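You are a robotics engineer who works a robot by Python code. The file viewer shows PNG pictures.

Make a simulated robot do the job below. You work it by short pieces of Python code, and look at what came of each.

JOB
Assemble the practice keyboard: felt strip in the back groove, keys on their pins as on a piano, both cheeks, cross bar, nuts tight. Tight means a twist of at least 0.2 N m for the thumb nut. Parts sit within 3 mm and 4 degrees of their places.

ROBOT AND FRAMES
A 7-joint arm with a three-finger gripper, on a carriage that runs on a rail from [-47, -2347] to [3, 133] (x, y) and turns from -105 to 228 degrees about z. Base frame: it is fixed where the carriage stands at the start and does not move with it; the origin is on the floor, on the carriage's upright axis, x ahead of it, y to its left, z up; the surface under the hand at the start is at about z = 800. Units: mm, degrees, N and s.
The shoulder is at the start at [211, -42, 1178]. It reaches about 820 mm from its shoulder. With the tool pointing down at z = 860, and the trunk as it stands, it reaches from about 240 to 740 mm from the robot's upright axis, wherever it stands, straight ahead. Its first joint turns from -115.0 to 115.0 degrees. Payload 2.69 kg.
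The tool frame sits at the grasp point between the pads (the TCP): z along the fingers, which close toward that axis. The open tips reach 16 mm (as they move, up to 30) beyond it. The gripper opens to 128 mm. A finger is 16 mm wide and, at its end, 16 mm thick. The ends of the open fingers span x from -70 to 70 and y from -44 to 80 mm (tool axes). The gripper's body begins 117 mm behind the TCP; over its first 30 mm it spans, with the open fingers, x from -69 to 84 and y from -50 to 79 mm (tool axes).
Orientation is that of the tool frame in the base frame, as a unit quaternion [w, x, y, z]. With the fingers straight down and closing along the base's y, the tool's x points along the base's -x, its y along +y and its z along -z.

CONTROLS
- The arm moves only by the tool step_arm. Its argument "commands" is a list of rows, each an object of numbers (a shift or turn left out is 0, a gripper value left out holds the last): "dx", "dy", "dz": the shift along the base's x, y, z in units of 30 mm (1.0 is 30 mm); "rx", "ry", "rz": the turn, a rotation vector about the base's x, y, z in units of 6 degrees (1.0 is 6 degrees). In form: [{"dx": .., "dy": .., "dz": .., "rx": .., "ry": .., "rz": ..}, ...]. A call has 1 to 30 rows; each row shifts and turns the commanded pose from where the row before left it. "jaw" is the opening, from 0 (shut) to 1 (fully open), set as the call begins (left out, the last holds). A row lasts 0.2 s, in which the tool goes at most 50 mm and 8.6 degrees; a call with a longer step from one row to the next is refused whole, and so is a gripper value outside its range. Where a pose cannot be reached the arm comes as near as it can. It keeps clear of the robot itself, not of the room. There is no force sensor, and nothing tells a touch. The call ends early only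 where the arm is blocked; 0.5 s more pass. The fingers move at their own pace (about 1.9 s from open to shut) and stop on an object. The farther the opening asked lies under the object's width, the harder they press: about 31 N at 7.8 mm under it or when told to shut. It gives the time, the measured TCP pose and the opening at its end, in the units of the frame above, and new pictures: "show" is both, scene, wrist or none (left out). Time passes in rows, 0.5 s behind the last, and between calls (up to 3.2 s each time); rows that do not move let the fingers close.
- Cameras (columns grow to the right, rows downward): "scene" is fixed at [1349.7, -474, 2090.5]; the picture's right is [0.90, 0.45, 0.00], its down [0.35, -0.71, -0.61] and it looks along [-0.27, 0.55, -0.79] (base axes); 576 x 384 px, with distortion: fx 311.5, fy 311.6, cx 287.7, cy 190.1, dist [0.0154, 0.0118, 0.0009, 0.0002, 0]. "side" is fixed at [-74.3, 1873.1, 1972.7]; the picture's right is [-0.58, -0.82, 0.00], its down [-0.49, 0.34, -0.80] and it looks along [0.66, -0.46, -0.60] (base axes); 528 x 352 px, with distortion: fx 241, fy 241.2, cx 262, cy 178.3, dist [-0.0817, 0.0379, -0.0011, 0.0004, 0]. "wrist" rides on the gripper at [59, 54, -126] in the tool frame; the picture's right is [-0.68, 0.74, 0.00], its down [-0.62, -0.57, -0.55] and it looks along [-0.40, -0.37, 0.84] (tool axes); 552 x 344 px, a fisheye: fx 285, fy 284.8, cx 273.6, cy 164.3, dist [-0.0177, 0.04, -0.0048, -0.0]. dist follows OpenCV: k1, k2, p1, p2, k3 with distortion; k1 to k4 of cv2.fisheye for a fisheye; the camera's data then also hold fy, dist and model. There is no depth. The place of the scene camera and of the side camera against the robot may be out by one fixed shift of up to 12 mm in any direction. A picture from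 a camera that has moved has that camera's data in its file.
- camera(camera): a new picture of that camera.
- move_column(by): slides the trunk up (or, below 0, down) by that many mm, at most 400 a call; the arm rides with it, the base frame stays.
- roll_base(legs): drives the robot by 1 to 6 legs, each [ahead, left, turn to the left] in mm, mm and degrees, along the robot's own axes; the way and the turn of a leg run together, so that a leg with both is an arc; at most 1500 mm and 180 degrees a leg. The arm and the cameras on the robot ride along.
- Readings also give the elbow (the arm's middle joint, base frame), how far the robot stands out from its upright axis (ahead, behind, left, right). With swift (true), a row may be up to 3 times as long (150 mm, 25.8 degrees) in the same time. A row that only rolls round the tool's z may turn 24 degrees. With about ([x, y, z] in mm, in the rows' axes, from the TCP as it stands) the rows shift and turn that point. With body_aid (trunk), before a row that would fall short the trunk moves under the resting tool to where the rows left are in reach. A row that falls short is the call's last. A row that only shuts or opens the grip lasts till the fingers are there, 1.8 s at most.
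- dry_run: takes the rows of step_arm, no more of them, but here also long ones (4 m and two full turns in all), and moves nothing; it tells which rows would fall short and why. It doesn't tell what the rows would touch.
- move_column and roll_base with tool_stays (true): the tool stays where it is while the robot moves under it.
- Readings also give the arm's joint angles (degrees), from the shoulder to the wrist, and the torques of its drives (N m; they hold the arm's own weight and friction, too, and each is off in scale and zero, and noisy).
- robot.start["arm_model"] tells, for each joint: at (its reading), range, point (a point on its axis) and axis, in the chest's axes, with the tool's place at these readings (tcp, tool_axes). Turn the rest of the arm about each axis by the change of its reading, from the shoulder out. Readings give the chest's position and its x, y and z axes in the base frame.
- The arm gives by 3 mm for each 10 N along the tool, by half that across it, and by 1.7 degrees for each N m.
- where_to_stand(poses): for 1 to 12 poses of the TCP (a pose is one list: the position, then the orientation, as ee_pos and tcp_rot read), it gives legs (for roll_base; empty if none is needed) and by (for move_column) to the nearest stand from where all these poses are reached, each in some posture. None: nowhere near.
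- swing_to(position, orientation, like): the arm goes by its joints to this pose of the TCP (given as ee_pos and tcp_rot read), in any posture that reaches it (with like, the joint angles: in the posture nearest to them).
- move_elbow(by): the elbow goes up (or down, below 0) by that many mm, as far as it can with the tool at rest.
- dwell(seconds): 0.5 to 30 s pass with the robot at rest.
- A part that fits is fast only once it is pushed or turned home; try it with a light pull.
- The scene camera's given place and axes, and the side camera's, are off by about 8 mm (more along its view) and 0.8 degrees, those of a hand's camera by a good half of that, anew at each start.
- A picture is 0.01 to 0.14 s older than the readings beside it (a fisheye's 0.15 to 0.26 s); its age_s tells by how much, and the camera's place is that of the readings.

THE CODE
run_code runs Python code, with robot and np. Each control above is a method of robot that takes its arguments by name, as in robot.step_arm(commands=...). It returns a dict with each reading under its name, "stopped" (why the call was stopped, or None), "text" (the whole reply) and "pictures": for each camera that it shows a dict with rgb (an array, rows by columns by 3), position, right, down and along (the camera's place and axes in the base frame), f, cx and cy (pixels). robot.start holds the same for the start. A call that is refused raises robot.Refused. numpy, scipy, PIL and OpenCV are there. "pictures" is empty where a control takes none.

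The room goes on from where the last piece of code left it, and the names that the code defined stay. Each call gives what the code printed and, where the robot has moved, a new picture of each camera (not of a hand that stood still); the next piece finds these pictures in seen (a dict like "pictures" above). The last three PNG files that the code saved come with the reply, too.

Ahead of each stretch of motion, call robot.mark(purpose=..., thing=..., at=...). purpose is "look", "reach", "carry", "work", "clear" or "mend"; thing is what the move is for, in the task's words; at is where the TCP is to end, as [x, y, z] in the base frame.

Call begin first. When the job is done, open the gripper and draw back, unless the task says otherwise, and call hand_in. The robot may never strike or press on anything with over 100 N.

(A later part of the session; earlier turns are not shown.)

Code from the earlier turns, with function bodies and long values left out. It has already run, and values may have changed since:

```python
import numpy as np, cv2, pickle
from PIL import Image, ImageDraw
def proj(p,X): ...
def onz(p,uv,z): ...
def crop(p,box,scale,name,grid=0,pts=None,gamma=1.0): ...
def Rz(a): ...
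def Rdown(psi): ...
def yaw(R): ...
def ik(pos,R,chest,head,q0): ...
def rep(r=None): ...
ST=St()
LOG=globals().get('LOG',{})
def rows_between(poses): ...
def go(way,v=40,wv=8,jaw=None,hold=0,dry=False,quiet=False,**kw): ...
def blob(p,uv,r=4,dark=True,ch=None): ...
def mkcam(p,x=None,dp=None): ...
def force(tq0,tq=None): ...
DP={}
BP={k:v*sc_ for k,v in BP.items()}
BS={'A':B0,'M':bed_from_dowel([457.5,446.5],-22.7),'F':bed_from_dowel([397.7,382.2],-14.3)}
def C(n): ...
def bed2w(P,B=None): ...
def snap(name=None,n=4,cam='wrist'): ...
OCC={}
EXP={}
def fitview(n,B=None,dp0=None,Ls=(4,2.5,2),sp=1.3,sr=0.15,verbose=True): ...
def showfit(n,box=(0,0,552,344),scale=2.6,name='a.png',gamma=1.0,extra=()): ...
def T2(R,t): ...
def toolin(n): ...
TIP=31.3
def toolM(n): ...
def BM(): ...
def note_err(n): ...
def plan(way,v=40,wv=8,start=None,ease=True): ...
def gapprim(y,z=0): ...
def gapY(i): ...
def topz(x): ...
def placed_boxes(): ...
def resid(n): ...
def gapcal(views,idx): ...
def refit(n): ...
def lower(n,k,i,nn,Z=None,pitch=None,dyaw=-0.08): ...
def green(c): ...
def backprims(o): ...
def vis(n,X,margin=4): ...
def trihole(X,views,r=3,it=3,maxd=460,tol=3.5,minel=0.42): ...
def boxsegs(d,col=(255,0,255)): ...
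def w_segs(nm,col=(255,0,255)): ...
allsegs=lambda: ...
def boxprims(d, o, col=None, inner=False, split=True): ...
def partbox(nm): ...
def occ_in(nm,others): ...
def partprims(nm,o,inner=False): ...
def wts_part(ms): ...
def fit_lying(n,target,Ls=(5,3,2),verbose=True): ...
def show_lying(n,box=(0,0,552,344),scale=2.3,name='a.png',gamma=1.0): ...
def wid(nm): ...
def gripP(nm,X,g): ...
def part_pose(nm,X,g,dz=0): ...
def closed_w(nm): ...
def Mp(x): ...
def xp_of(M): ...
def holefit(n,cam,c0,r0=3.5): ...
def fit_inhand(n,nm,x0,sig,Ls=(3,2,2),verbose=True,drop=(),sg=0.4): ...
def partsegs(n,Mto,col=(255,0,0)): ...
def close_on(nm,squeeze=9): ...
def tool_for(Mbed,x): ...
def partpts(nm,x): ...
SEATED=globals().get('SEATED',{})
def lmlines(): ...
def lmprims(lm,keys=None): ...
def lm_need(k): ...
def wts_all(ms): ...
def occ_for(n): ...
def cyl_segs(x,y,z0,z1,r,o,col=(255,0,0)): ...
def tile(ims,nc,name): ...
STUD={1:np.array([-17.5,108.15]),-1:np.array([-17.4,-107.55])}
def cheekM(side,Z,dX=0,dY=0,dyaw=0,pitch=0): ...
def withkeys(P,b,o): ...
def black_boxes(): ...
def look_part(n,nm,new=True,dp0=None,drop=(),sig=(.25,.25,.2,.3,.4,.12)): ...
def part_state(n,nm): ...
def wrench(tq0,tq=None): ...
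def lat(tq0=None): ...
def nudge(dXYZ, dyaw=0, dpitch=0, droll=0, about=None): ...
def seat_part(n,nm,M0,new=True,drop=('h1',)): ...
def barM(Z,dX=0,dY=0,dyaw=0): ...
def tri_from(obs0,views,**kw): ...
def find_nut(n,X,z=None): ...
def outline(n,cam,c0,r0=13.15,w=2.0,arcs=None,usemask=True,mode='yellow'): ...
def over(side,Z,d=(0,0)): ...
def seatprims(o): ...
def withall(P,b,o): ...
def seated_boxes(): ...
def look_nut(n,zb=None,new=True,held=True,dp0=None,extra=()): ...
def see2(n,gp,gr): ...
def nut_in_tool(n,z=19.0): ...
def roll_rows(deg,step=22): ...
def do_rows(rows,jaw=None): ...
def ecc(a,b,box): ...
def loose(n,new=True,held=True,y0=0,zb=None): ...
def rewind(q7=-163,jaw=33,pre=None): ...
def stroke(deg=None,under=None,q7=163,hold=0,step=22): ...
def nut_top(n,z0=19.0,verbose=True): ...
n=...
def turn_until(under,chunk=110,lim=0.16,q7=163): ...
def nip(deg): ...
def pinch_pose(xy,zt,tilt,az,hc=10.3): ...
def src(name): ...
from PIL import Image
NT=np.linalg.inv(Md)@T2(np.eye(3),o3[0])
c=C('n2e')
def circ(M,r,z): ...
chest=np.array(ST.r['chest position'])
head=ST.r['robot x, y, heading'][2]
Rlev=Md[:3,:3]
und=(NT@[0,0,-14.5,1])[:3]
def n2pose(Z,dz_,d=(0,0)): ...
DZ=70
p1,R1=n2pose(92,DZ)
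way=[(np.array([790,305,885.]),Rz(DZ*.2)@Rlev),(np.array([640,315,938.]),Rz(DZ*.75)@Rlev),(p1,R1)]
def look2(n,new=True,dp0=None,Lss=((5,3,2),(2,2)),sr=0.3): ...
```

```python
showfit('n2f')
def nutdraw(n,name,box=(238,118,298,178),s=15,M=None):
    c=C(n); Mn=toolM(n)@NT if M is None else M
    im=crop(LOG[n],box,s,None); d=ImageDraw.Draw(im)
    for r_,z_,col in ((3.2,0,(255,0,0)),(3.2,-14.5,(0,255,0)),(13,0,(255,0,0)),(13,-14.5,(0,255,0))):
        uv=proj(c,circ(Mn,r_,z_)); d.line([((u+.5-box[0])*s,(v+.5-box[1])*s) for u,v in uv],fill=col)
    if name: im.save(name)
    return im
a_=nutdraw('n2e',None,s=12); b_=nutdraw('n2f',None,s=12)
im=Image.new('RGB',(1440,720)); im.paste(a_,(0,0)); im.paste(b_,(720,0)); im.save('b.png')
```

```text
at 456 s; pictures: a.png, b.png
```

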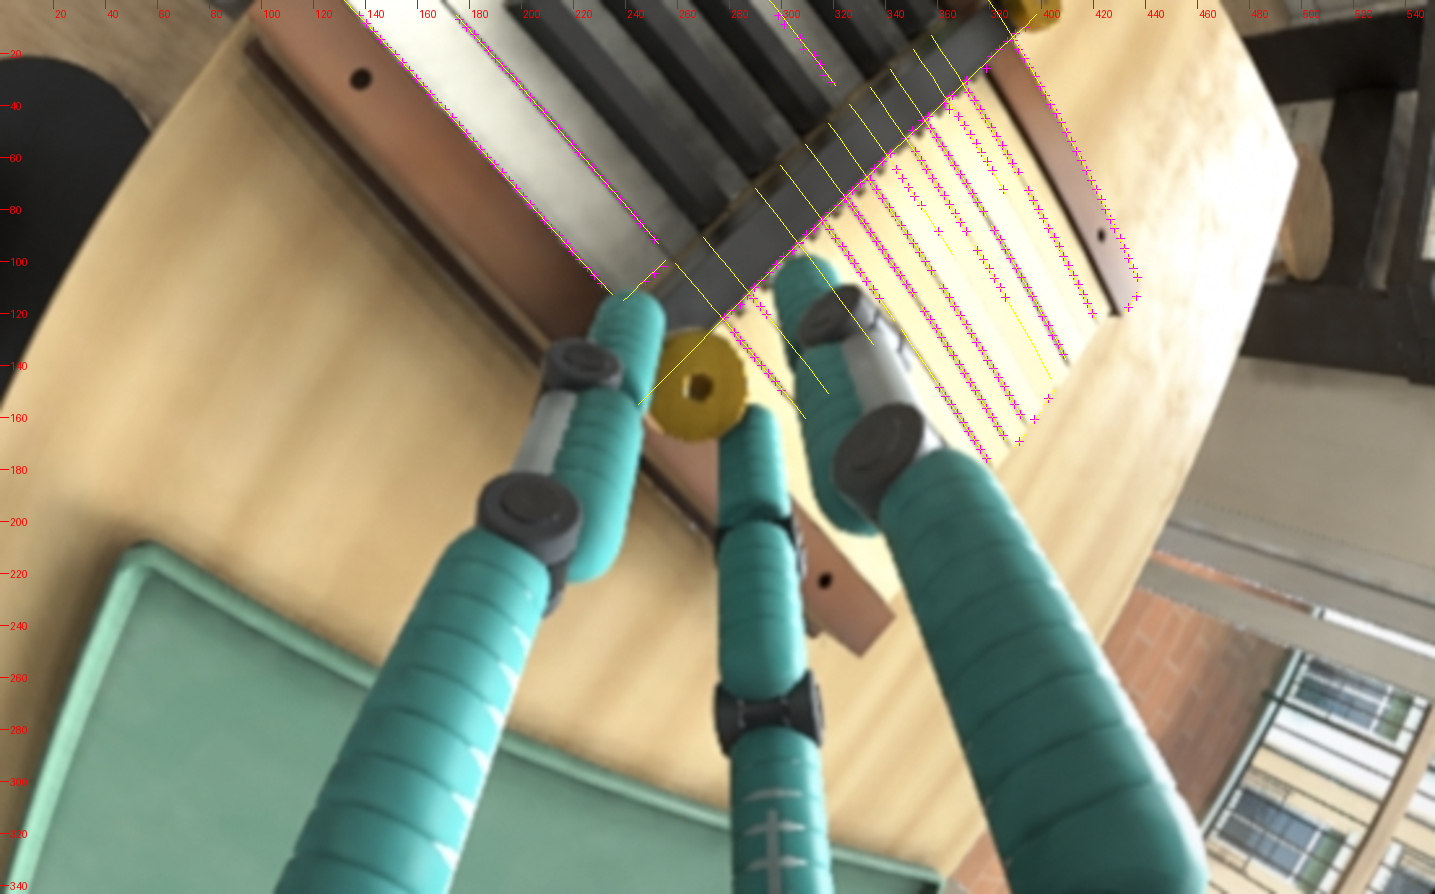

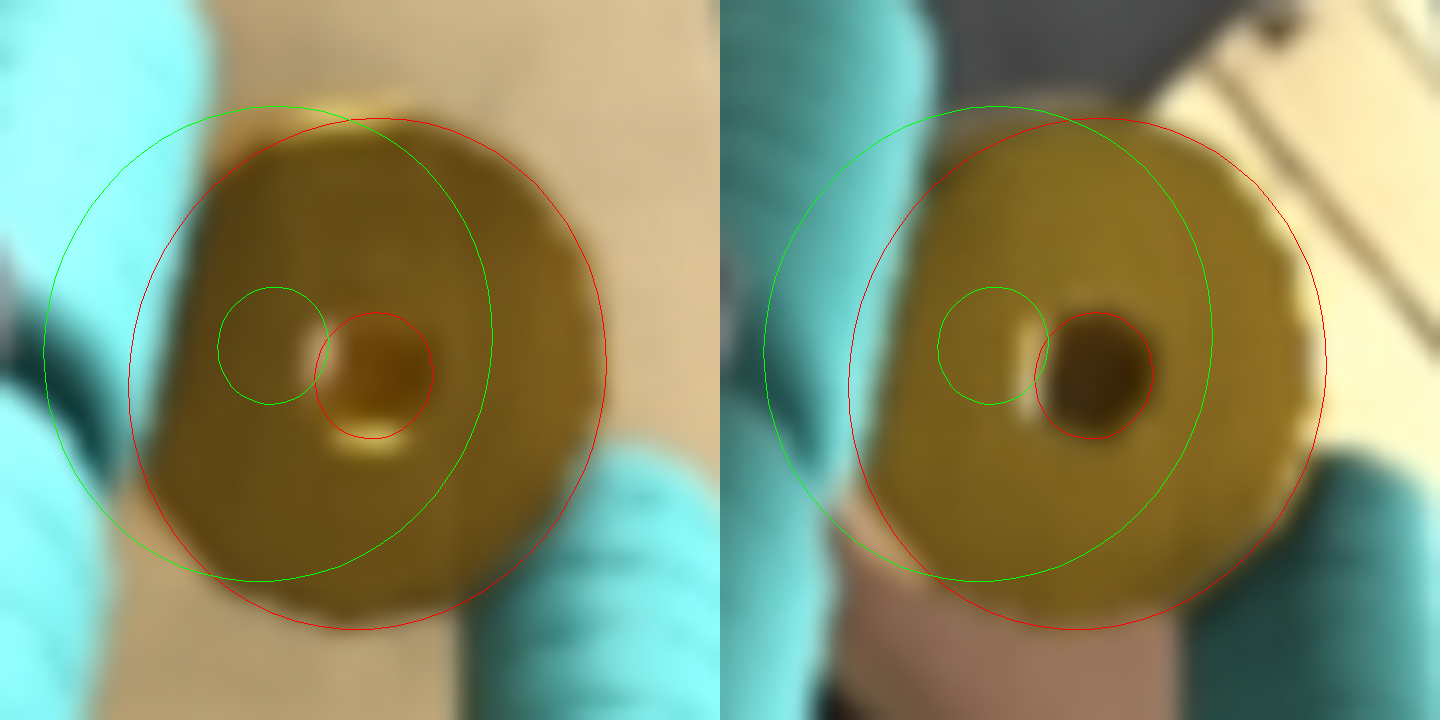

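```python
print(type(BP), BP if not isinstance(BP,dict) else {k:(np.round(v,2) if not isinstance(v,dict) else v) for k,v in BP.items()})
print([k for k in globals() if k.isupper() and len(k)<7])
print(src('withall')); print(src('holefit')[1]); print(src('blob')[1])
n='n2f'; c=C(n); Bi=np.linalg.inv(BM())
for uv in ((138,30),(317,222),(423,90)):
    X=onz(c,blob(LOG[n],uv,5),BS['F'][2]+37.4); h,r,s=holefit(n,c,X,3.0); print(uv,(Bi@np.r_[X,1])[:3],(Bi@np.r_[h,1])[:3],r,s)
```

```text
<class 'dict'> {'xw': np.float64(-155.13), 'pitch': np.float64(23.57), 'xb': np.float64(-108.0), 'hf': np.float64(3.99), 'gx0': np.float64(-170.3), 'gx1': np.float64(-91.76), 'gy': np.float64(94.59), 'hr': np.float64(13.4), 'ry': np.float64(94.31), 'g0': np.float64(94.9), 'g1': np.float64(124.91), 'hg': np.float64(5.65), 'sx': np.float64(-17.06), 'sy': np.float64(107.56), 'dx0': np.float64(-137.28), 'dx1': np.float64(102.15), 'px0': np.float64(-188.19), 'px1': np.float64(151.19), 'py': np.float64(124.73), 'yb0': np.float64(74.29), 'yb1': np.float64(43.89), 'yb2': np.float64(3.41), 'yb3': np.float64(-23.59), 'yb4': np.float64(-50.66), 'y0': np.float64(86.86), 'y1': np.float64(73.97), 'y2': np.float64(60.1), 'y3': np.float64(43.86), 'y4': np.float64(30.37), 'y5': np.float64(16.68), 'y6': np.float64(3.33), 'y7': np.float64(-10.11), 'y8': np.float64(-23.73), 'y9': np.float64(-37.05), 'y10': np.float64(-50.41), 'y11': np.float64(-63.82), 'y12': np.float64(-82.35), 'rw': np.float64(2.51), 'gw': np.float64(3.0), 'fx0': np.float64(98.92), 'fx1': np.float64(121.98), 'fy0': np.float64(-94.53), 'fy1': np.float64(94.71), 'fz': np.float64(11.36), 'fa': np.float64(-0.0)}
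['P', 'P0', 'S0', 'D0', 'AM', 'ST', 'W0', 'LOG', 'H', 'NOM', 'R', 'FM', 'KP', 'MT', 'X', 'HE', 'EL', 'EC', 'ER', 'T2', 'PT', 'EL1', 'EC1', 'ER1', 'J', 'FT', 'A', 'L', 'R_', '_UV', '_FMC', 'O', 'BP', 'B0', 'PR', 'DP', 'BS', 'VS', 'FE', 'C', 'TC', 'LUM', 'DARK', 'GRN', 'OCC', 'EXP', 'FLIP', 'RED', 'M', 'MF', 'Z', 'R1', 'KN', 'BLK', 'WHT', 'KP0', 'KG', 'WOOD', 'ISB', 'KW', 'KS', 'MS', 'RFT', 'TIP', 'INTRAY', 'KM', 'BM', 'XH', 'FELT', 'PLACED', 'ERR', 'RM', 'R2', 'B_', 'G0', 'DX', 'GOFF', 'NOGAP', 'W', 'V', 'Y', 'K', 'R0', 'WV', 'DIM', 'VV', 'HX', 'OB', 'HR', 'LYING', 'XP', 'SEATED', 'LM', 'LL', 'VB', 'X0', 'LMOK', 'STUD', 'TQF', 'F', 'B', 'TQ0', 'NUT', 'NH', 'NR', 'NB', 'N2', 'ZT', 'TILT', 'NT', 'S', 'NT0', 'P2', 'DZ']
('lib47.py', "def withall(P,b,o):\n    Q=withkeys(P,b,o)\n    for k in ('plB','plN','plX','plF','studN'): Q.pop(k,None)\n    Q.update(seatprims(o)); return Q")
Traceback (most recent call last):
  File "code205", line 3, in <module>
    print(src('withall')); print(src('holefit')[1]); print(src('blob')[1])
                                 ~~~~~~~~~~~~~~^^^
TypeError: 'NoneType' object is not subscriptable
at 456 s; pictures: none, as the robot has not moved
```

```python
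n='n2f'; c=C(n); Bi=np.linalg.inv(BM())
for uv in ((138,30),(317,222),(423,90)):
    X=onz(c,blob(LOG[n],np.array(uv,float),5),BS['F'][2]+37.4); h,r,s=holefit(n,c,X,3.0); print(uv,(Bi@np.r_[X,1])[:3],(Bi@np.r_[h,1])[:3],r,s)
print(src('seatprims')); print(SEATED)
print([k for k in LOG][-40:])
for k,v in LOG[n]['prims'].items():
    if k in LOG[n]['ms']: print(k,np.round(v[0],1),np.round(v[1],1),len(LOG[n]['ms'][k]))
```

```text
(138, 30) [-136.52 -107.82   37.4 ] [-136.53 -107.93   37.4 ] 3.2312500000000086 0.051819069564741256
(317, 222) [ 102.49 -107.15   37.4 ] [ 102.57 -107.14   37.4 ] 2.8895833333333405 0.1428799463492163
(423, 90) [103.07 107.86  37.4 ] [103.27 107.95  37.4 ] 2.59583333333334 0.17957985992490275
('lib47.py', "def seatprims(o):\n    P={}\n    for nm,M in SEATED.items():\n        R,t=M[:3,:3],M[:3,3]\n        for k,(A,B,kind,arg) in boxprims(DIM[nm],R.T@(o-t)).items():\n            if k[1]=='t' and (nm=='bar' or k[0] in 'FB' or abs((R@np.array(A)+t)[1])>110): P[nm+k]=(R@np.array(A)+t,R@np.array(B)+t,kind,arg)\n    return P")
{'c1': array([[ -1.  ,  -0.  ,   0.  , -17.5 ],
       [  0.  ,  -1.  ,   0.  , 108.15],
       [  0.  ,   0.  ,   1.  ,  37.4 ],
       [  0.  ,   0.  ,   0.  ,   1.  ]]), 'c2': array([[  -1.  ,   -0.  ,    0.  ,  -17.2 ],
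       [   0.  ,   -1.  ,    0.  , -107.55],
       [   0.  ,    0.  ,    1.  ,   37.4 ],
       [   0.  ,    0.  ,    0.  ,    1.  ]]), 'bar': array([[ -0.  ,  -1.  ,   0.  , -17.35],
       [  1.  ,  -0.  ,   0.  ,   0.3 ],
       [  0.  ,   0.  ,   1.  ,  59.4 ],
       [  0.  ,   0.  ,   0.  ,   1.  ]])}
['c2f', 'c2g', 'c2h', 'bara', 'barb', 'barc', 'bard', 'bare', 'barf', 'barg', 'barh', 'n1a', 'n1b', 'n1c', 'n1d', 'n1e', 'n1f', 'n1g', 'n1h', 'n1i', 'n1j', 'n1k', 'n1l', 'sc2', 'sd2', 'n1l2', 'n1m', 'n1n', 'n1o', 'n1p', 'sd3', 'sc3', 'n1q', 'n1r', 'n2a', 'n2b', 'n2c', 'n2d', 'n2e', 'n2f']
st4 [-135.    23.5   31.5] [-34.   23.7  32.1] 8
st11 [-135.   -70.9   31.5] [-34.  -70.6  32.1] 29
sa0 [-25.   80.9  32.2] [50.  80.9 32.7] 11
sb0 [55.  80.9 32.7] [134.   80.9  33.2] 14
sa1 [-25.   67.6  32.2] [50.  67.9 32.7] 10
sa2 [-25.   50.8  32.2] [50.  50.9 32.7] 11
sb2 [55.  50.9 32.7] [134.   51.   33.2] 14
sa3 [-25.   37.   32.2] [50.  37.  32.7] 10
sb3 [55.  37.  32.7] [134.   37.1  33.2] 6
sa4 [-25.   23.9  32.2] [50.  24.3 32.7] 6
sa5 [-25.   10.6  32.2] [50.  10.9 32.7] 11
sb5 [55.  11.  32.7] [134.   11.2  33.2] 15
sa6 [-25.   -3.1  32.2] [50.  -2.9 32.7] 12
sb6 [55.  -2.8 32.7] [134.   -2.7  33.2] 15
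sa7 [-25.  -16.8  32.2] [ 50.  -16.7  32.7] 9
sb7 [ 55.  -16.7  32.7] [134.  -16.7  33.2] 9
sa8 [-25.  -30.3  32.2] [ 50.  -30.4  32.7] 1
sa10 [-25.  -57.2  32.2] [ 50.  -57.2  32.7] 3
sa11 [-25.  -70.6  32.2] [ 50.  -70.5  32.7] 8
cN0 [-180.   -94.2   31.2] [-32.  -93.7  32.1] 35
wb12 [-28.  -92.4  32.2] [-28.  -72.5  32.2] 3
bk4 [139.9  25.3  33.3] [139.9  35.3  33.3] 1
bk5 [140.8  11.9  33.3] [140.8  21.8  33.3] 1
bk6 [140.9  -1.6  33.3] [140.9   8.3  33.3] 1
c1Rt0 [142.5 120.   37.4] [ 42.5 120.   37.4] 17
c1Rt1 [ 42.5 120.   37.4] [-77.5 120.   37.4] 9
c1Ft [145.5 117.   37.4] [145.5  99.3  37.4] 2
barRt0 [  -8.4 -115.7   59.4] [ -8.5 -59.7  59.4] 6
barRt1 [ -8.5 -59.7  59.4] [-8.6 60.3 59.4] 23
barRt2 [-8.6 60.3 59.4] [ -8.7 116.3  59.4] 6
at 456 s; pictures: none, as the robot has not moved
```

```python
def holes(n):
    c=C(n); Bi=np.linalg.inv(BM()); out=[]
    for X0_ in ((-137.2,-107.55),(102.8,-107.55),(102.5,108.15)):
        Xw=bed2w(np.r_[X0_,37.4]); uv=proj(c,Xw)
        if not(8<uv[0]<544 and 8<uv[1]<336): out.append(None); continue
        X=onz(c,blob(LOG[n],uv,5),Xw[2]); h,r,s=holefit(n,c,X,3.0); out.append((Bi@np.r_[h,1])[:2]); print('  hole',X0_,(out[-1]-X0_).round(2),'r %.2f sd %.2f'%(r,s))
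    return out
see2('n2f',0.9,0.6)
tq_f=ST.tq.copy()
go([n2pose(75.0,DZ,(0.35,0))],v=7,hold=2)
print(force(tq_f))
h=look2('n2g',dp0=DP['n2f']); note_err('n2g'); holes('n2g')
showfit('n2g'); nutdraw('n2g','b.png')
```

```text
seen-cmd [ 1.2  -1.9  -1.47  0.54 -0.39  0.35]
t 459.5 p [523.3, 344.8, 927.8] yaw 172.73 z-axis [ 4.21 30.38] w 31.3 stop None
   q [96.2, -93.2, 52.8, 85.6, 42.6, 39.5, -20.2] tq [-1.12, 1.6, -17.85, -5.93, 0.54, 0.24, -0.11] base [-1.8, 124.3, 28.7] chest z 1169.6
   reading-cmd [-0.06  0.43  1.09] [-0.46 -0.18  0.05]
[-0.14 -0.42  0.31]
n2g dp [ 1.52 -1.35 -1.11  0.32 -0.15  0.3 ] sd [0.22 0.1  0.54] n 321 mad 0.1
   nut underside dX 1.41 dY 0.48 Z 74.40 tilt [-0.27  0.11] outline shift (bed) [-1.2  -0.39  0.  ] r 13.19
  seen-cmd [ 1.    0.35 -0.59 -0.17 -0.24  0.31]
  hole (-137.2, -107.55) [ 0.87 -0.34] r 3.26 sd 0.08
  hole (102.8, -107.55) [-0.6   0.58] r 2.93 sd 0.12
  hole (102.5, 108.15) [ 0.72 -0.  ] r 2.70 sd 0.30
at 460 s; pictures: scene, wrist, side, a.png, b.png
```

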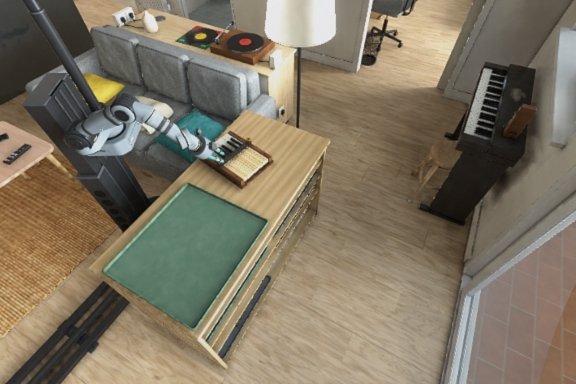

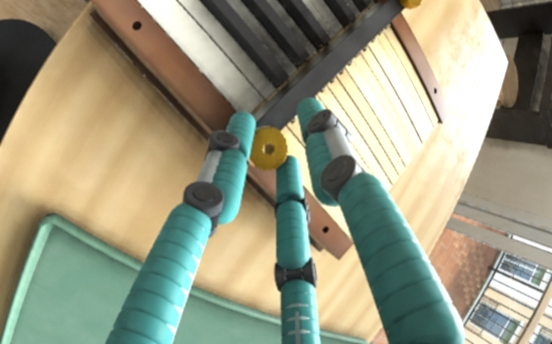

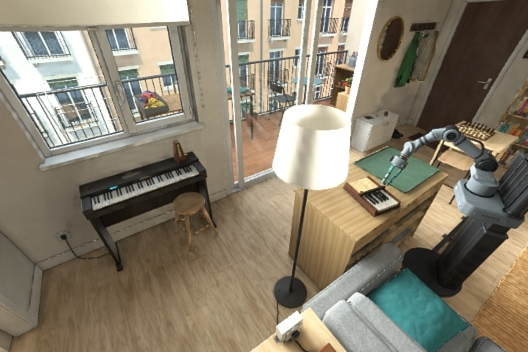

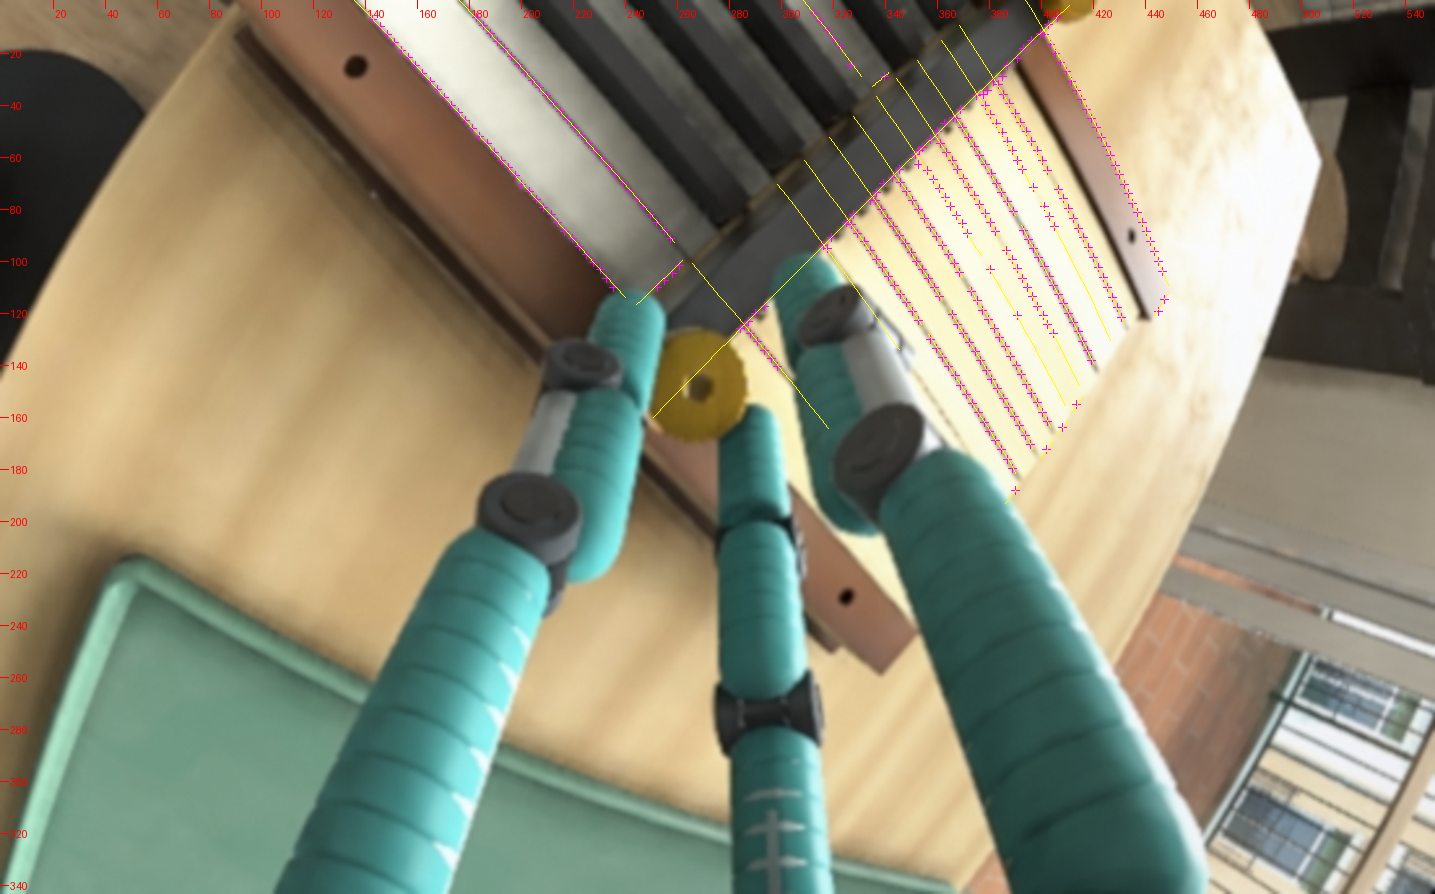

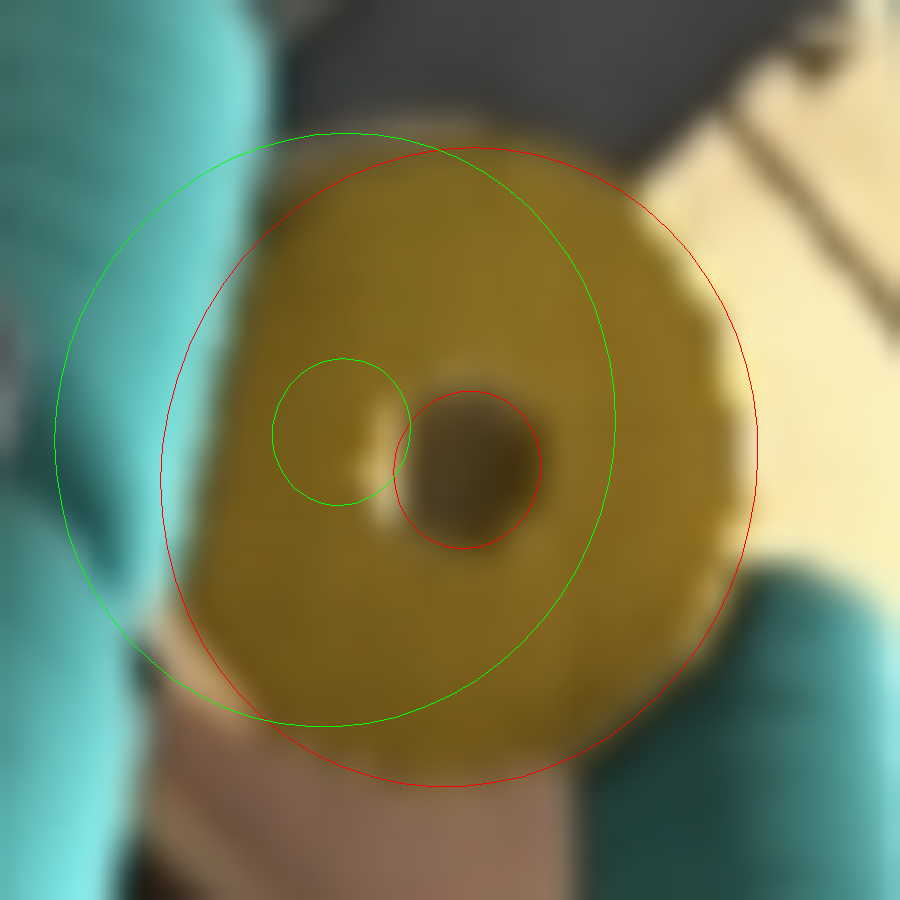

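```python
Rb=Rz(BS['F'][3])
go([(ST.cp+Rb@np.array([-1.2,-0.4,-1.5]),ST.cR)],v=3,hold=2,quiet=True)
print(force(tq_f),ST.p)
h=look2('n2h',dp0=DP['n2g']); note_err('n2h'); holes('n2h'); TQF=ST.tq.copy()
```

```text
[-0.17 -0.43  0.34] [523.3 344.4 926.5]
n2h dp [ 1.84 -1.17 -1.69  0.41 -0.17  0.28] sd [0.23 0.1  0.56] n 304 mad 0.1
   nut underside dX 0.26 dY -0.46 Z 72.70 tilt [-0.25  0.04] outline shift (bed) [-1.22 -0.34  0.  ] r 13.17
  seen-cmd [ 0.93 -0.24 -0.8  -0.09 -0.24  0.33]
  hole (-137.2, -107.55) [ 1.01 -0.35] r 3.27 sd 0.07
  hole (102.8, -107.55) [-0.71  0.59] r 2.97 sd 0.13
  hole (102.5, 108.15) [0.82 0.11] r 2.90 sd 0.11
at 463 s; pictures: scene, wrist, side
```

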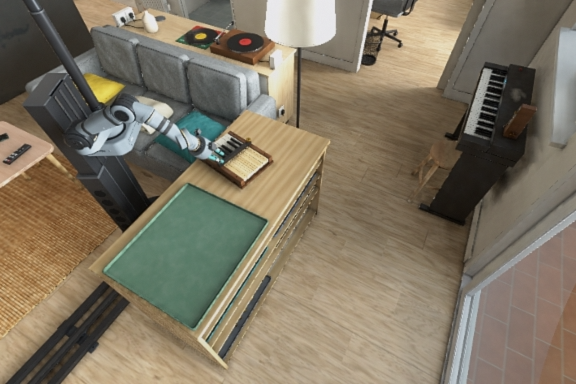

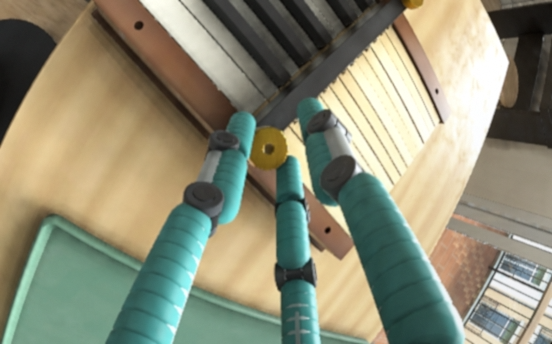

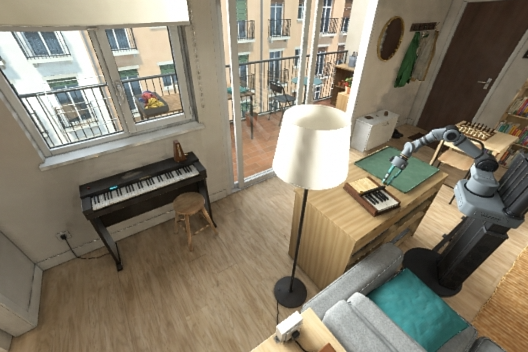

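```python
z0=ST.p[2]
go([(ST.cp+Rb@np.array([0.0,0.4,-0.8]),ST.cR),(ST.cp+Rb@np.array([0.0,0.4,-3.8]),ST.cR)],v=2,hold=2,quiet=True)
lat(); print(ST.p[2]-z0)
h=look2('n2i',dp0=DP['n2h']); note_err('n2i'); nutdraw('n2i','b.png')
```

```text
force [-1.12 -0.36 -4.25] bed [-1.01 -0.59 -4.25] dq7 0.03
-2.1000000000000227
n2i dp [ 1.67  0.96 -0.98  0.37 -0.18  0.25] sd [0.22 0.1  0.53] n 305 mad 0.1
   nut underside dX -0.64 dY 0.51 Z 71.57 tilt [-0.41 -0.13] outline shift (bed) [-1.56 -0.55  0.  ] r 13.48
  seen-cmd [ 0.04  0.42  1.86  0.04 -0.43  0.22]
at 467 s; pictures: scene, wrist, side, b.png
```

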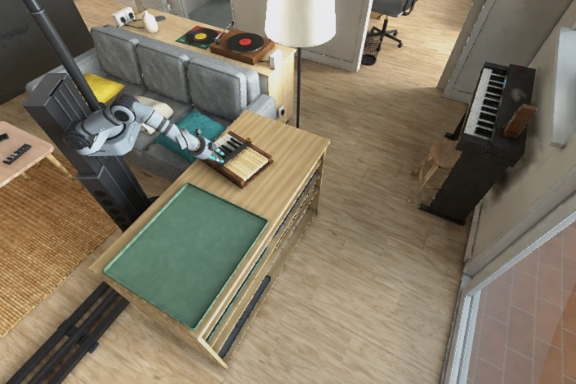

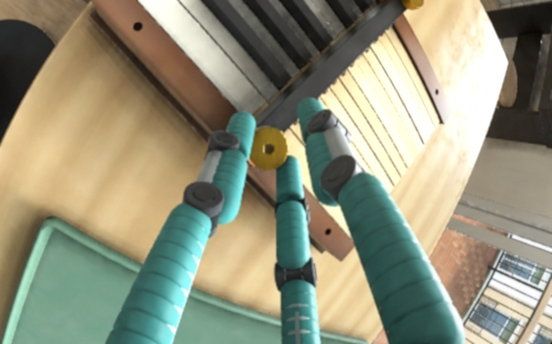

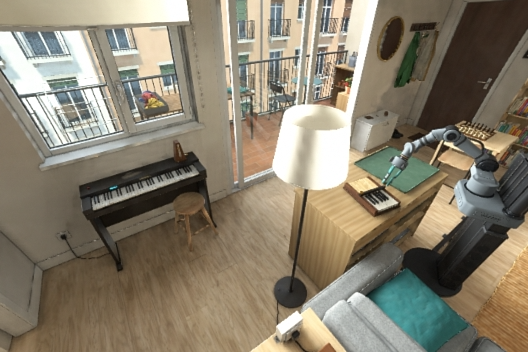

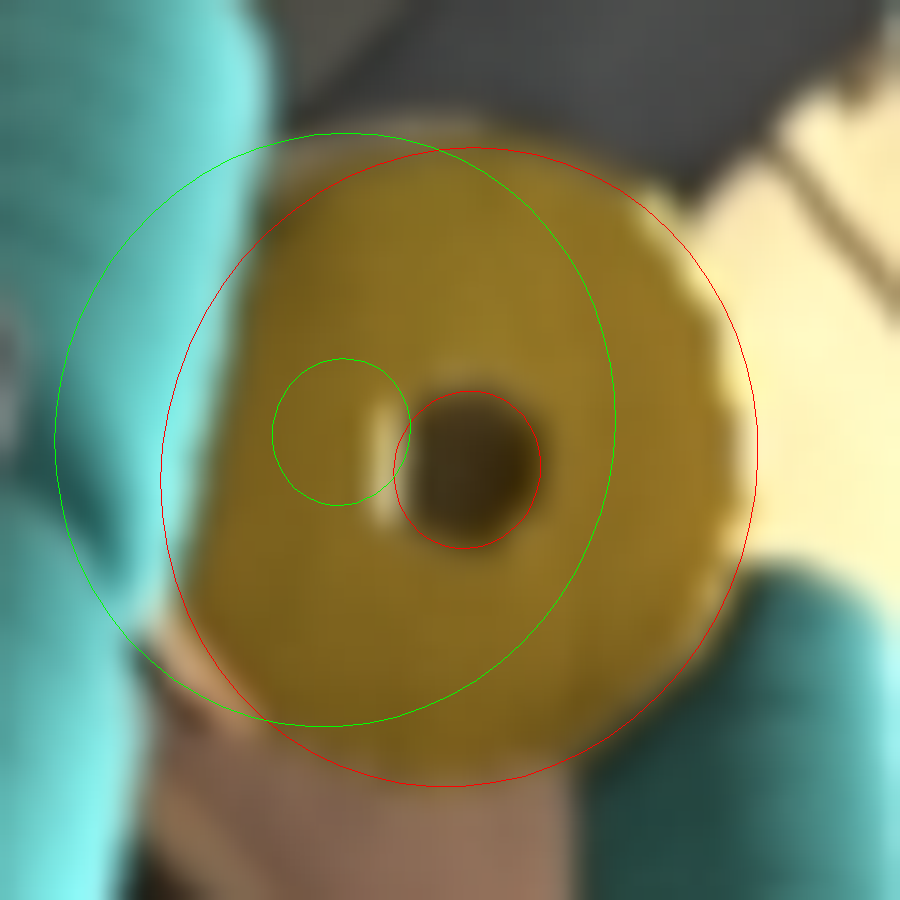

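```python
holes('n2i')
z0=ST.p[2]
go([(ST.cp+Rb@np.array([1.5,-0.9,0.]),ST.cR)],v=0.9,hold=2,quiet=True)
lat(); print(ST.p[2]-z0)
h=look2('n2j',dp0=DP['n2i']); note_err('n2j'); holes('n2j')
```

```text
hole (-137.2, -107.55) [ 0.74 -0.38] r 3.25 sd 0.06
  hole (102.8, -107.55) [-0.56  0.55] r 2.87 sd 0.10
  hole (102.5, 108.15) [0.85 0.17] r 2.90 sd 0.12
force [ 2.78  0.15 -7.14] bed [ 2.68  0.74 -7.14] dq7 -0.09
0.0
n2j dp [ 0.7  -0.62 -0.45  0.34 -0.15  0.3 ] sd [0.22 0.1  0.53] n 315 mad 0.1
   nut underside dX -0.28 dY 0.51 Z 71.22 tilt [-0.1  -0.15] outline shift (bed) [-1.65 -0.72  0.  ] r 13.55
  seen-cmd [-0.67  1.49  1.51  0.12 -0.13  0.35]
  hole (-137.2, -107.55) [ 1.04 -0.43] r 3.33 sd 0.08
  hole (102.8, -107.55) [-0.71  0.81] r 2.96 sd 0.06
  hole (102.5, 108.15) [ 0.52 -0.01] r 2.67 sd 0.25
at 471 s; pictures: scene, wrist, side
```

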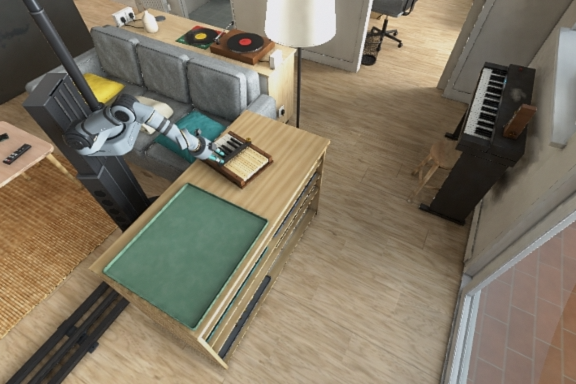

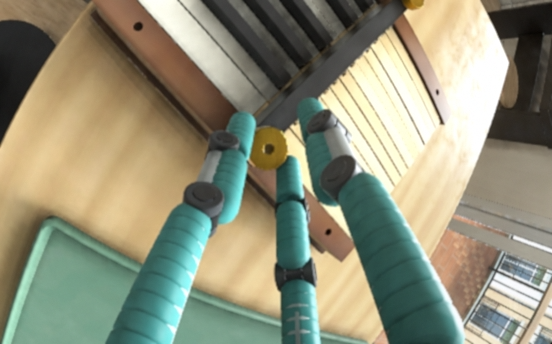

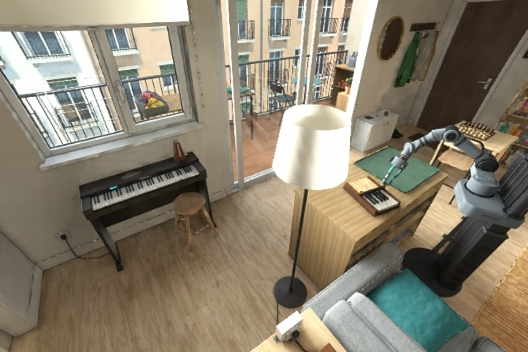

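```python
def bore(n):
    p=LOG[n]; I=p['rgb'].astype(float)[140:158,260:278]; y=I[...,0]
    w=np.clip(np.percentile(y,70)*.85-y,0,None); vv,uu=np.mgrid[140:158,260:278]
    return np.array([(w*uu).sum(),(w*vv).sum()])/w.sum()
for n in ('n2f','n2g','n2h','n2i','n2j'): print(n,bore(n).round(2))
z0=ST.p[2]
go([(ST.cp+Rb@np.array([0,0,1.4]),ST.cR)],v=0.7,hold=2,quiet=True)
lat(); print(ST.p[2]-z0)
h=look2('n2k',dp0=DP['n2j']); note_err('n2k'); holes('n2k'); print(bore('n2k'))
```

```text
n2f [269.12 149.04]
n2g [269.22 149.13]
n2h [269.08 148.93]
n2i [269.08 148.9 ]
n2j [269.05 148.82]
force [-0.16  0.37 -0.53] bed [-0.24  0.33 -0.53] dq7 0.00
0.0
n2k dp [ 2.03 -0.71 -1.23  0.22 -0.11  0.36] sd [0.21 0.1  0.51] n 322 mad 0.1
   nut underside dX 0.54 dY -0.04 Z 70.65 tilt [-0.27  0.13] outline shift (bed) [-1.32 -0.29  0.  ] r 13.20
  seen-cmd [-0.06  0.98 -0.44 -0.18 -0.24  0.33]
  hole (-137.2, -107.55) [ 0.83 -0.39] r 3.30 sd 0.06
  hole (102.8, -107.55) [-0.29  0.65] r 3.01 sd 0.12
  hole (102.5, 108.15) [ 0.45 -0.08] r 2.96 sd 0.19
[269.09 148.79]
at 474 s; pictures: scene, wrist, side
```

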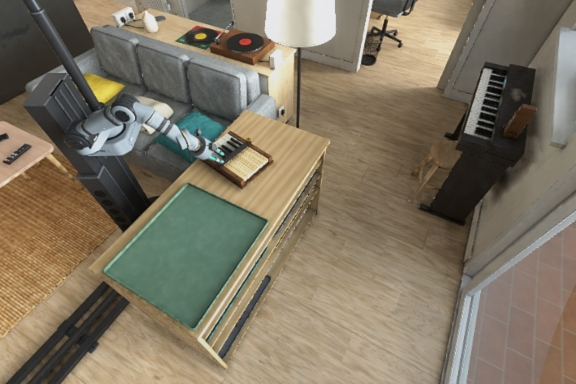

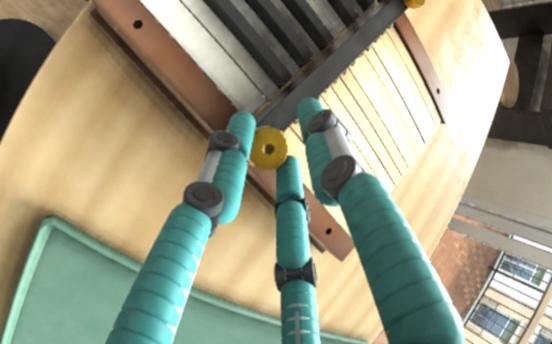

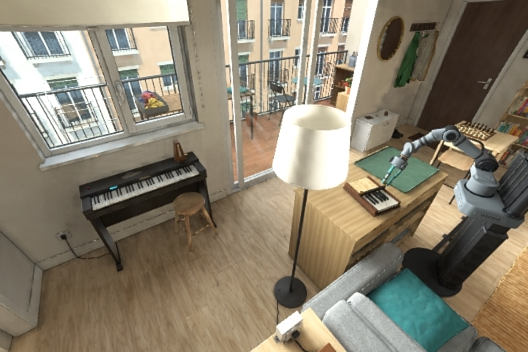

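```python
z0=ST.p[2]
go([(ST.cp+np.array([0,0,-3.5]),ST.cR)],v=2,hold=2,quiet=True)
F=lat(); print(ST.p[2]-z0)
h=look2('n2l',dp0=DP['n2k']); note_err('n2l'); print(bore('n2l'))
```

```text
force [-0.24 -0.24  0.38] bed [-0.18 -0.29  0.38] dq7 -0.04
-4.7999999999999545
n2l dp [ 1.18 -0.78 -2.51  0.13 -0.17  0.31] sd [0.21 0.09 0.51] n 325 mad 0.1
   nut underside dX 0.43 dY -0.05 Z 67.16 tilt [-0.3   0.13] outline shift (bed) [-1.34 -0.2   0.  ] r 13.20
  seen-cmd [-0.19  1.   -0.44 -0.19 -0.26  0.29]
[268.92 148.74]
at 478 s; pictures: scene, wrist, side
```

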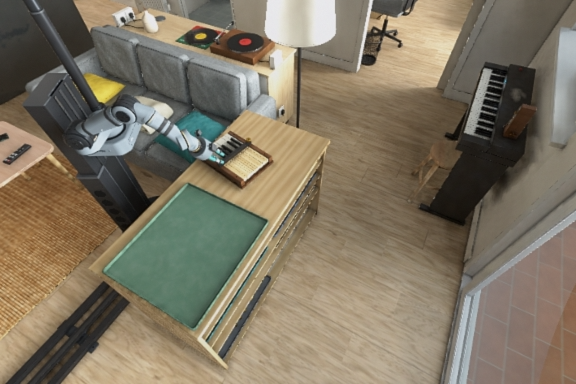

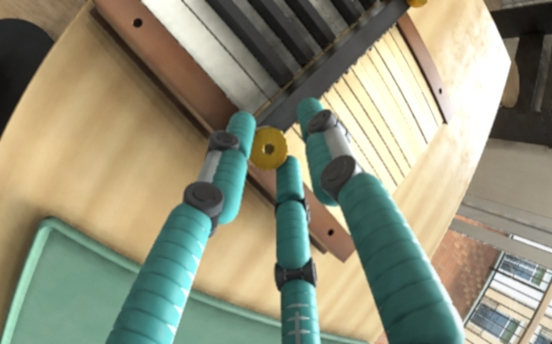

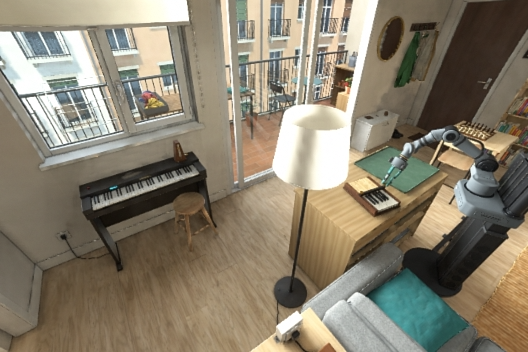

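```python
z0=ST.p[2]
go([(ST.cp+np.array([0,0,-5.3]),ST.cR)],v=2.7,hold=2,quiet=True)
F=lat(); print(ST.p[2]-z0)
h=look2('n2m',dp0=DP['n2l']); note_err('n2m'); print(bore('n2m')); nutdraw('n2m','b.png')
```

```text
force [ 0.1  -0.05  0.97] bed [ 0.11 -0.03  0.97] dq7 0.01
-5.0
n2m dp [ 1.77 -1.03 -1.25  0.31 -0.22  0.22] sd [0.22 0.09 0.5 ] n 342 mad 0.1
   nut underside dX 0.98 dY -0.41 Z 61.83 tilt [-0.41  0.13] outline shift (bed) [-1.49 -0.24  0.  ] r 13.33
  seen-cmd [ 0.2   0.54 -0.46 -0.22 -0.38  0.37]
[268.59 148.64]
at 482 s; pictures: scene, wrist, side, b.png
```

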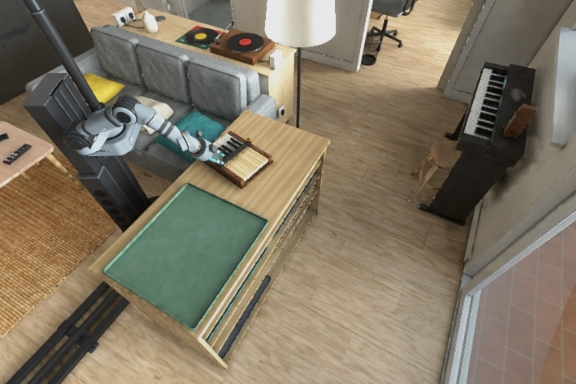

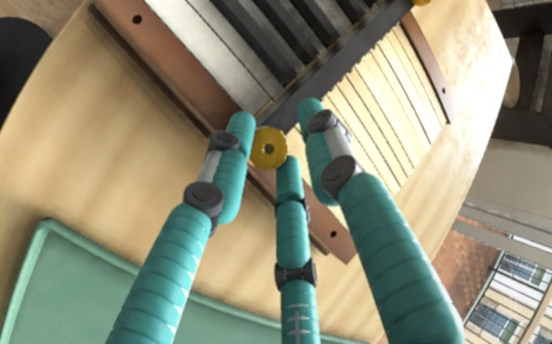

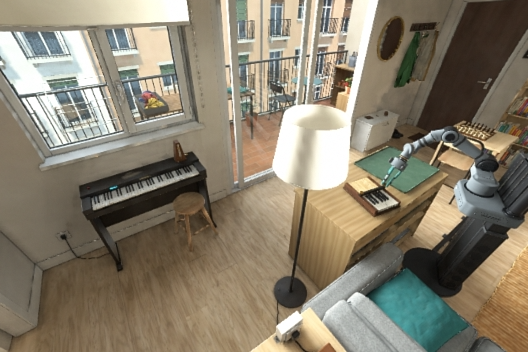

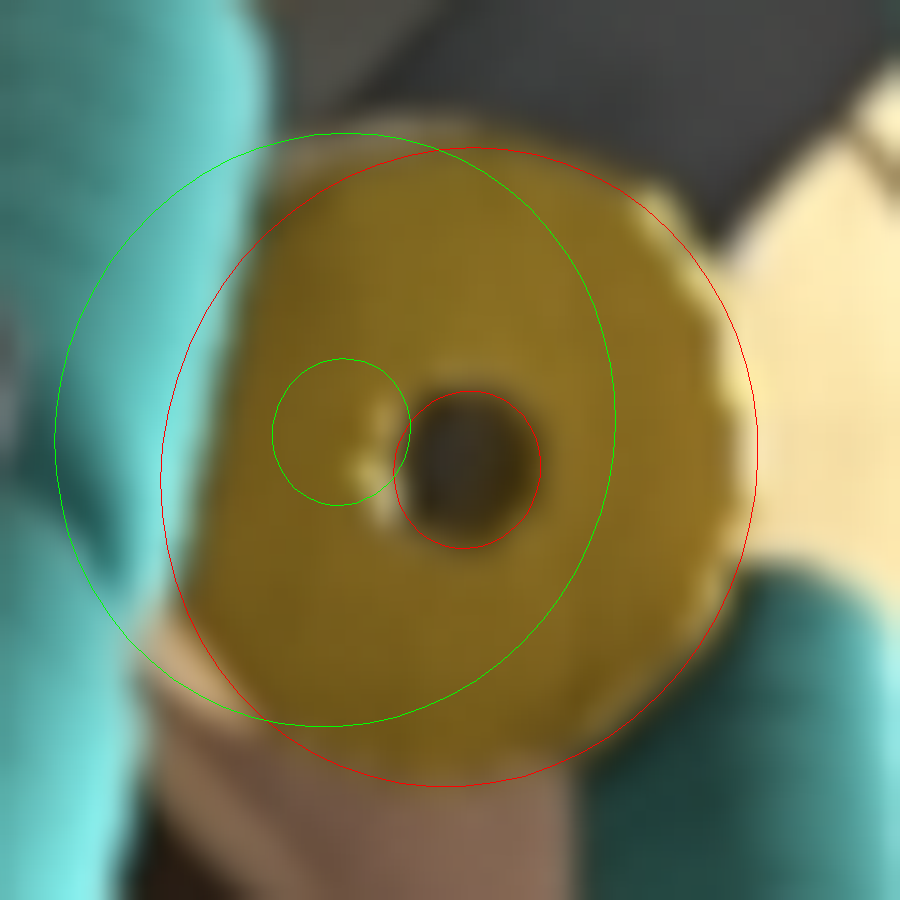

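```python
z0=ST.p[2]
go([(ST.cp+Rb@np.array([-0.4,0.2,-1.4]),ST.cR)],v=1.5,hold=2,quiet=True)
F=lat(); print(ST.p[2]-z0)
h=look2('n2n',dp0=DP['n2m']); note_err('n2n'); print(bore('n2n'))
chest=np.array(ST.r['chest position'])
pU=bed2w(np.r_[STUD[-1],h[2]+14.5+TIP-11]); q=ST.q.copy()
psi0=yaw(ST.cR)
P=plan([(pU,Rdown(psi0+15))],v=10,wv=6.5)
for p,R in P[1:]:
    q,e=ik(p,R,chest,head,q); print(p.round(1),q.round(0),round(e,2))
```

```text
force [-2.59  0.74 -2.4 ] bed [-2.69  0.17 -2.4 ] dq7 0.01
0.0
n2n dp [ 1.96 -1.15 -1.77  0.44 -0.21  0.24] sd [0.23 0.09 0.51] n 327 mad 0.1
   nut underside dX 1.19 dY -0.35 Z 61.40 tilt [-0.44 -0.03] outline shift (bed) [-1.46 -0.18  0.  ] r 13.25
  seen-cmd [ 0.73  0.18  0.5  -0.07 -0.43  0.27]
[268.59 148.65]
[523.2 344.1 912.4] [ 93. -91.  54.  86.  39.  38. -18.] 0.0
[523.2 344.8 912. ] [ 86. -87.  52.  87.  28.  38.  -8.] 0.0
[523.3 345.5 911.6] [ 80. -83.  51.  87.  16.  40.   1.] 0.0
[523.4 346.2 911.2] [ 74. -80.  50.  85.   5.  44.   9.] 0.0
[523.5 346.9 910.8] [ 69. -77.  50.  84.  -5.  49.  14.] 0.0
[523.6 347.5 910.5] [ 65. -75.  51.  82. -12.  53.  16.] 0.0
[523.6 347.7 910.4] [ 63. -74.  51.  81. -15.  55.  17.] 0.0
at 485 s; pictures: scene, wrist, side
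```

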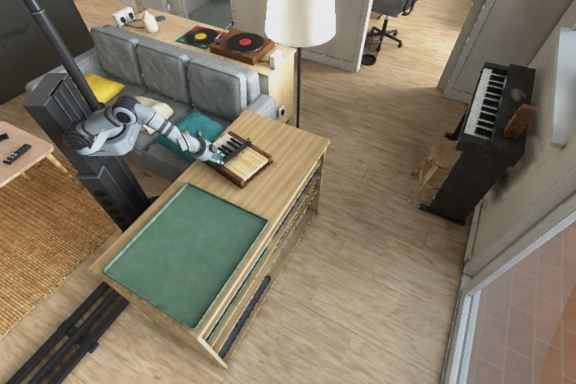

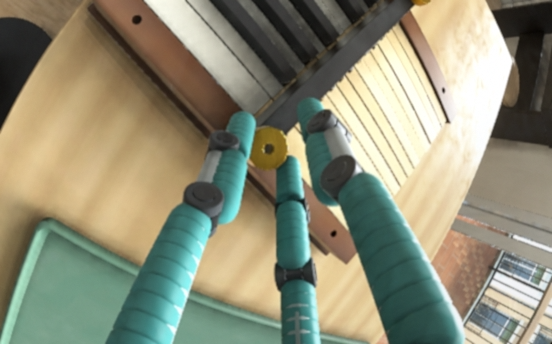

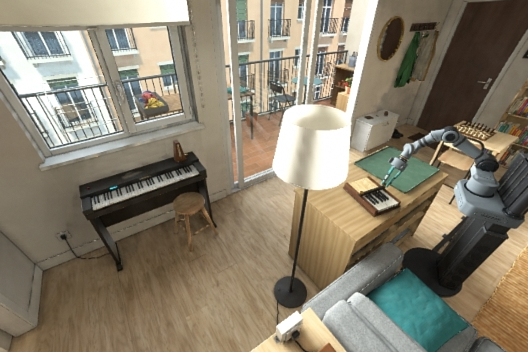

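```python
NB=34.8   # underside in tool z when the tips are 11 mm below the nut's top
see2('n2n',0.5,0.6)
pU=bed2w(np.r_[STUD[-1],62.5+NB])
robot.mark(purpose='reach',thing='second thumb nut',at=[float(x) for x in pU])
P=plan([(pU,Rdown(psi0+15))],v=10,wv=6.5)
rows=[dict(dx=0.)]+rows_between(P)+roll_rows(168,23)+[dict(dx=0.)]
do_rows(rows,42/128); rep()
TQ0=ST.tq.copy()
h=loose('n2o',zb=NB); note_err('n2o'); showfit('n2o')
crop(LOG['n2o'],(215,100,335,210),8,'b.png')
```

```text
seen-cmd [ 0.73  0.18  0.5  -0.07 -0.43  0.27]
t 489.3 p [522.7, 349.4, 912.0] yaw 355.53 z-axis [0.01 0.23] w 41.5 stop None
   q [56.2, -66.4, 47.6, 88.6, -13.1, 50.9, -150.2] tq [-1.68, 1.82, -16.51, -5.76, -0.19, -0.05, -0.1] base [-1.8, 124.3, 28.7] chest z 1168.5
n2o dp [ 0.25  0.57 -1.58  0.29 -0.33 -0.37] sd [0.2  0.09 0.25] n 529 mad 0.19
    off [-1.07  0.83] Z 62.03 tilt [0.19 0.58]
  seen-cmd [-1.06  0.72 -0.48  0.53 -0.31 -0.32]
at 489 s; pictures: scene, wrist, side, a.png, b.png
```

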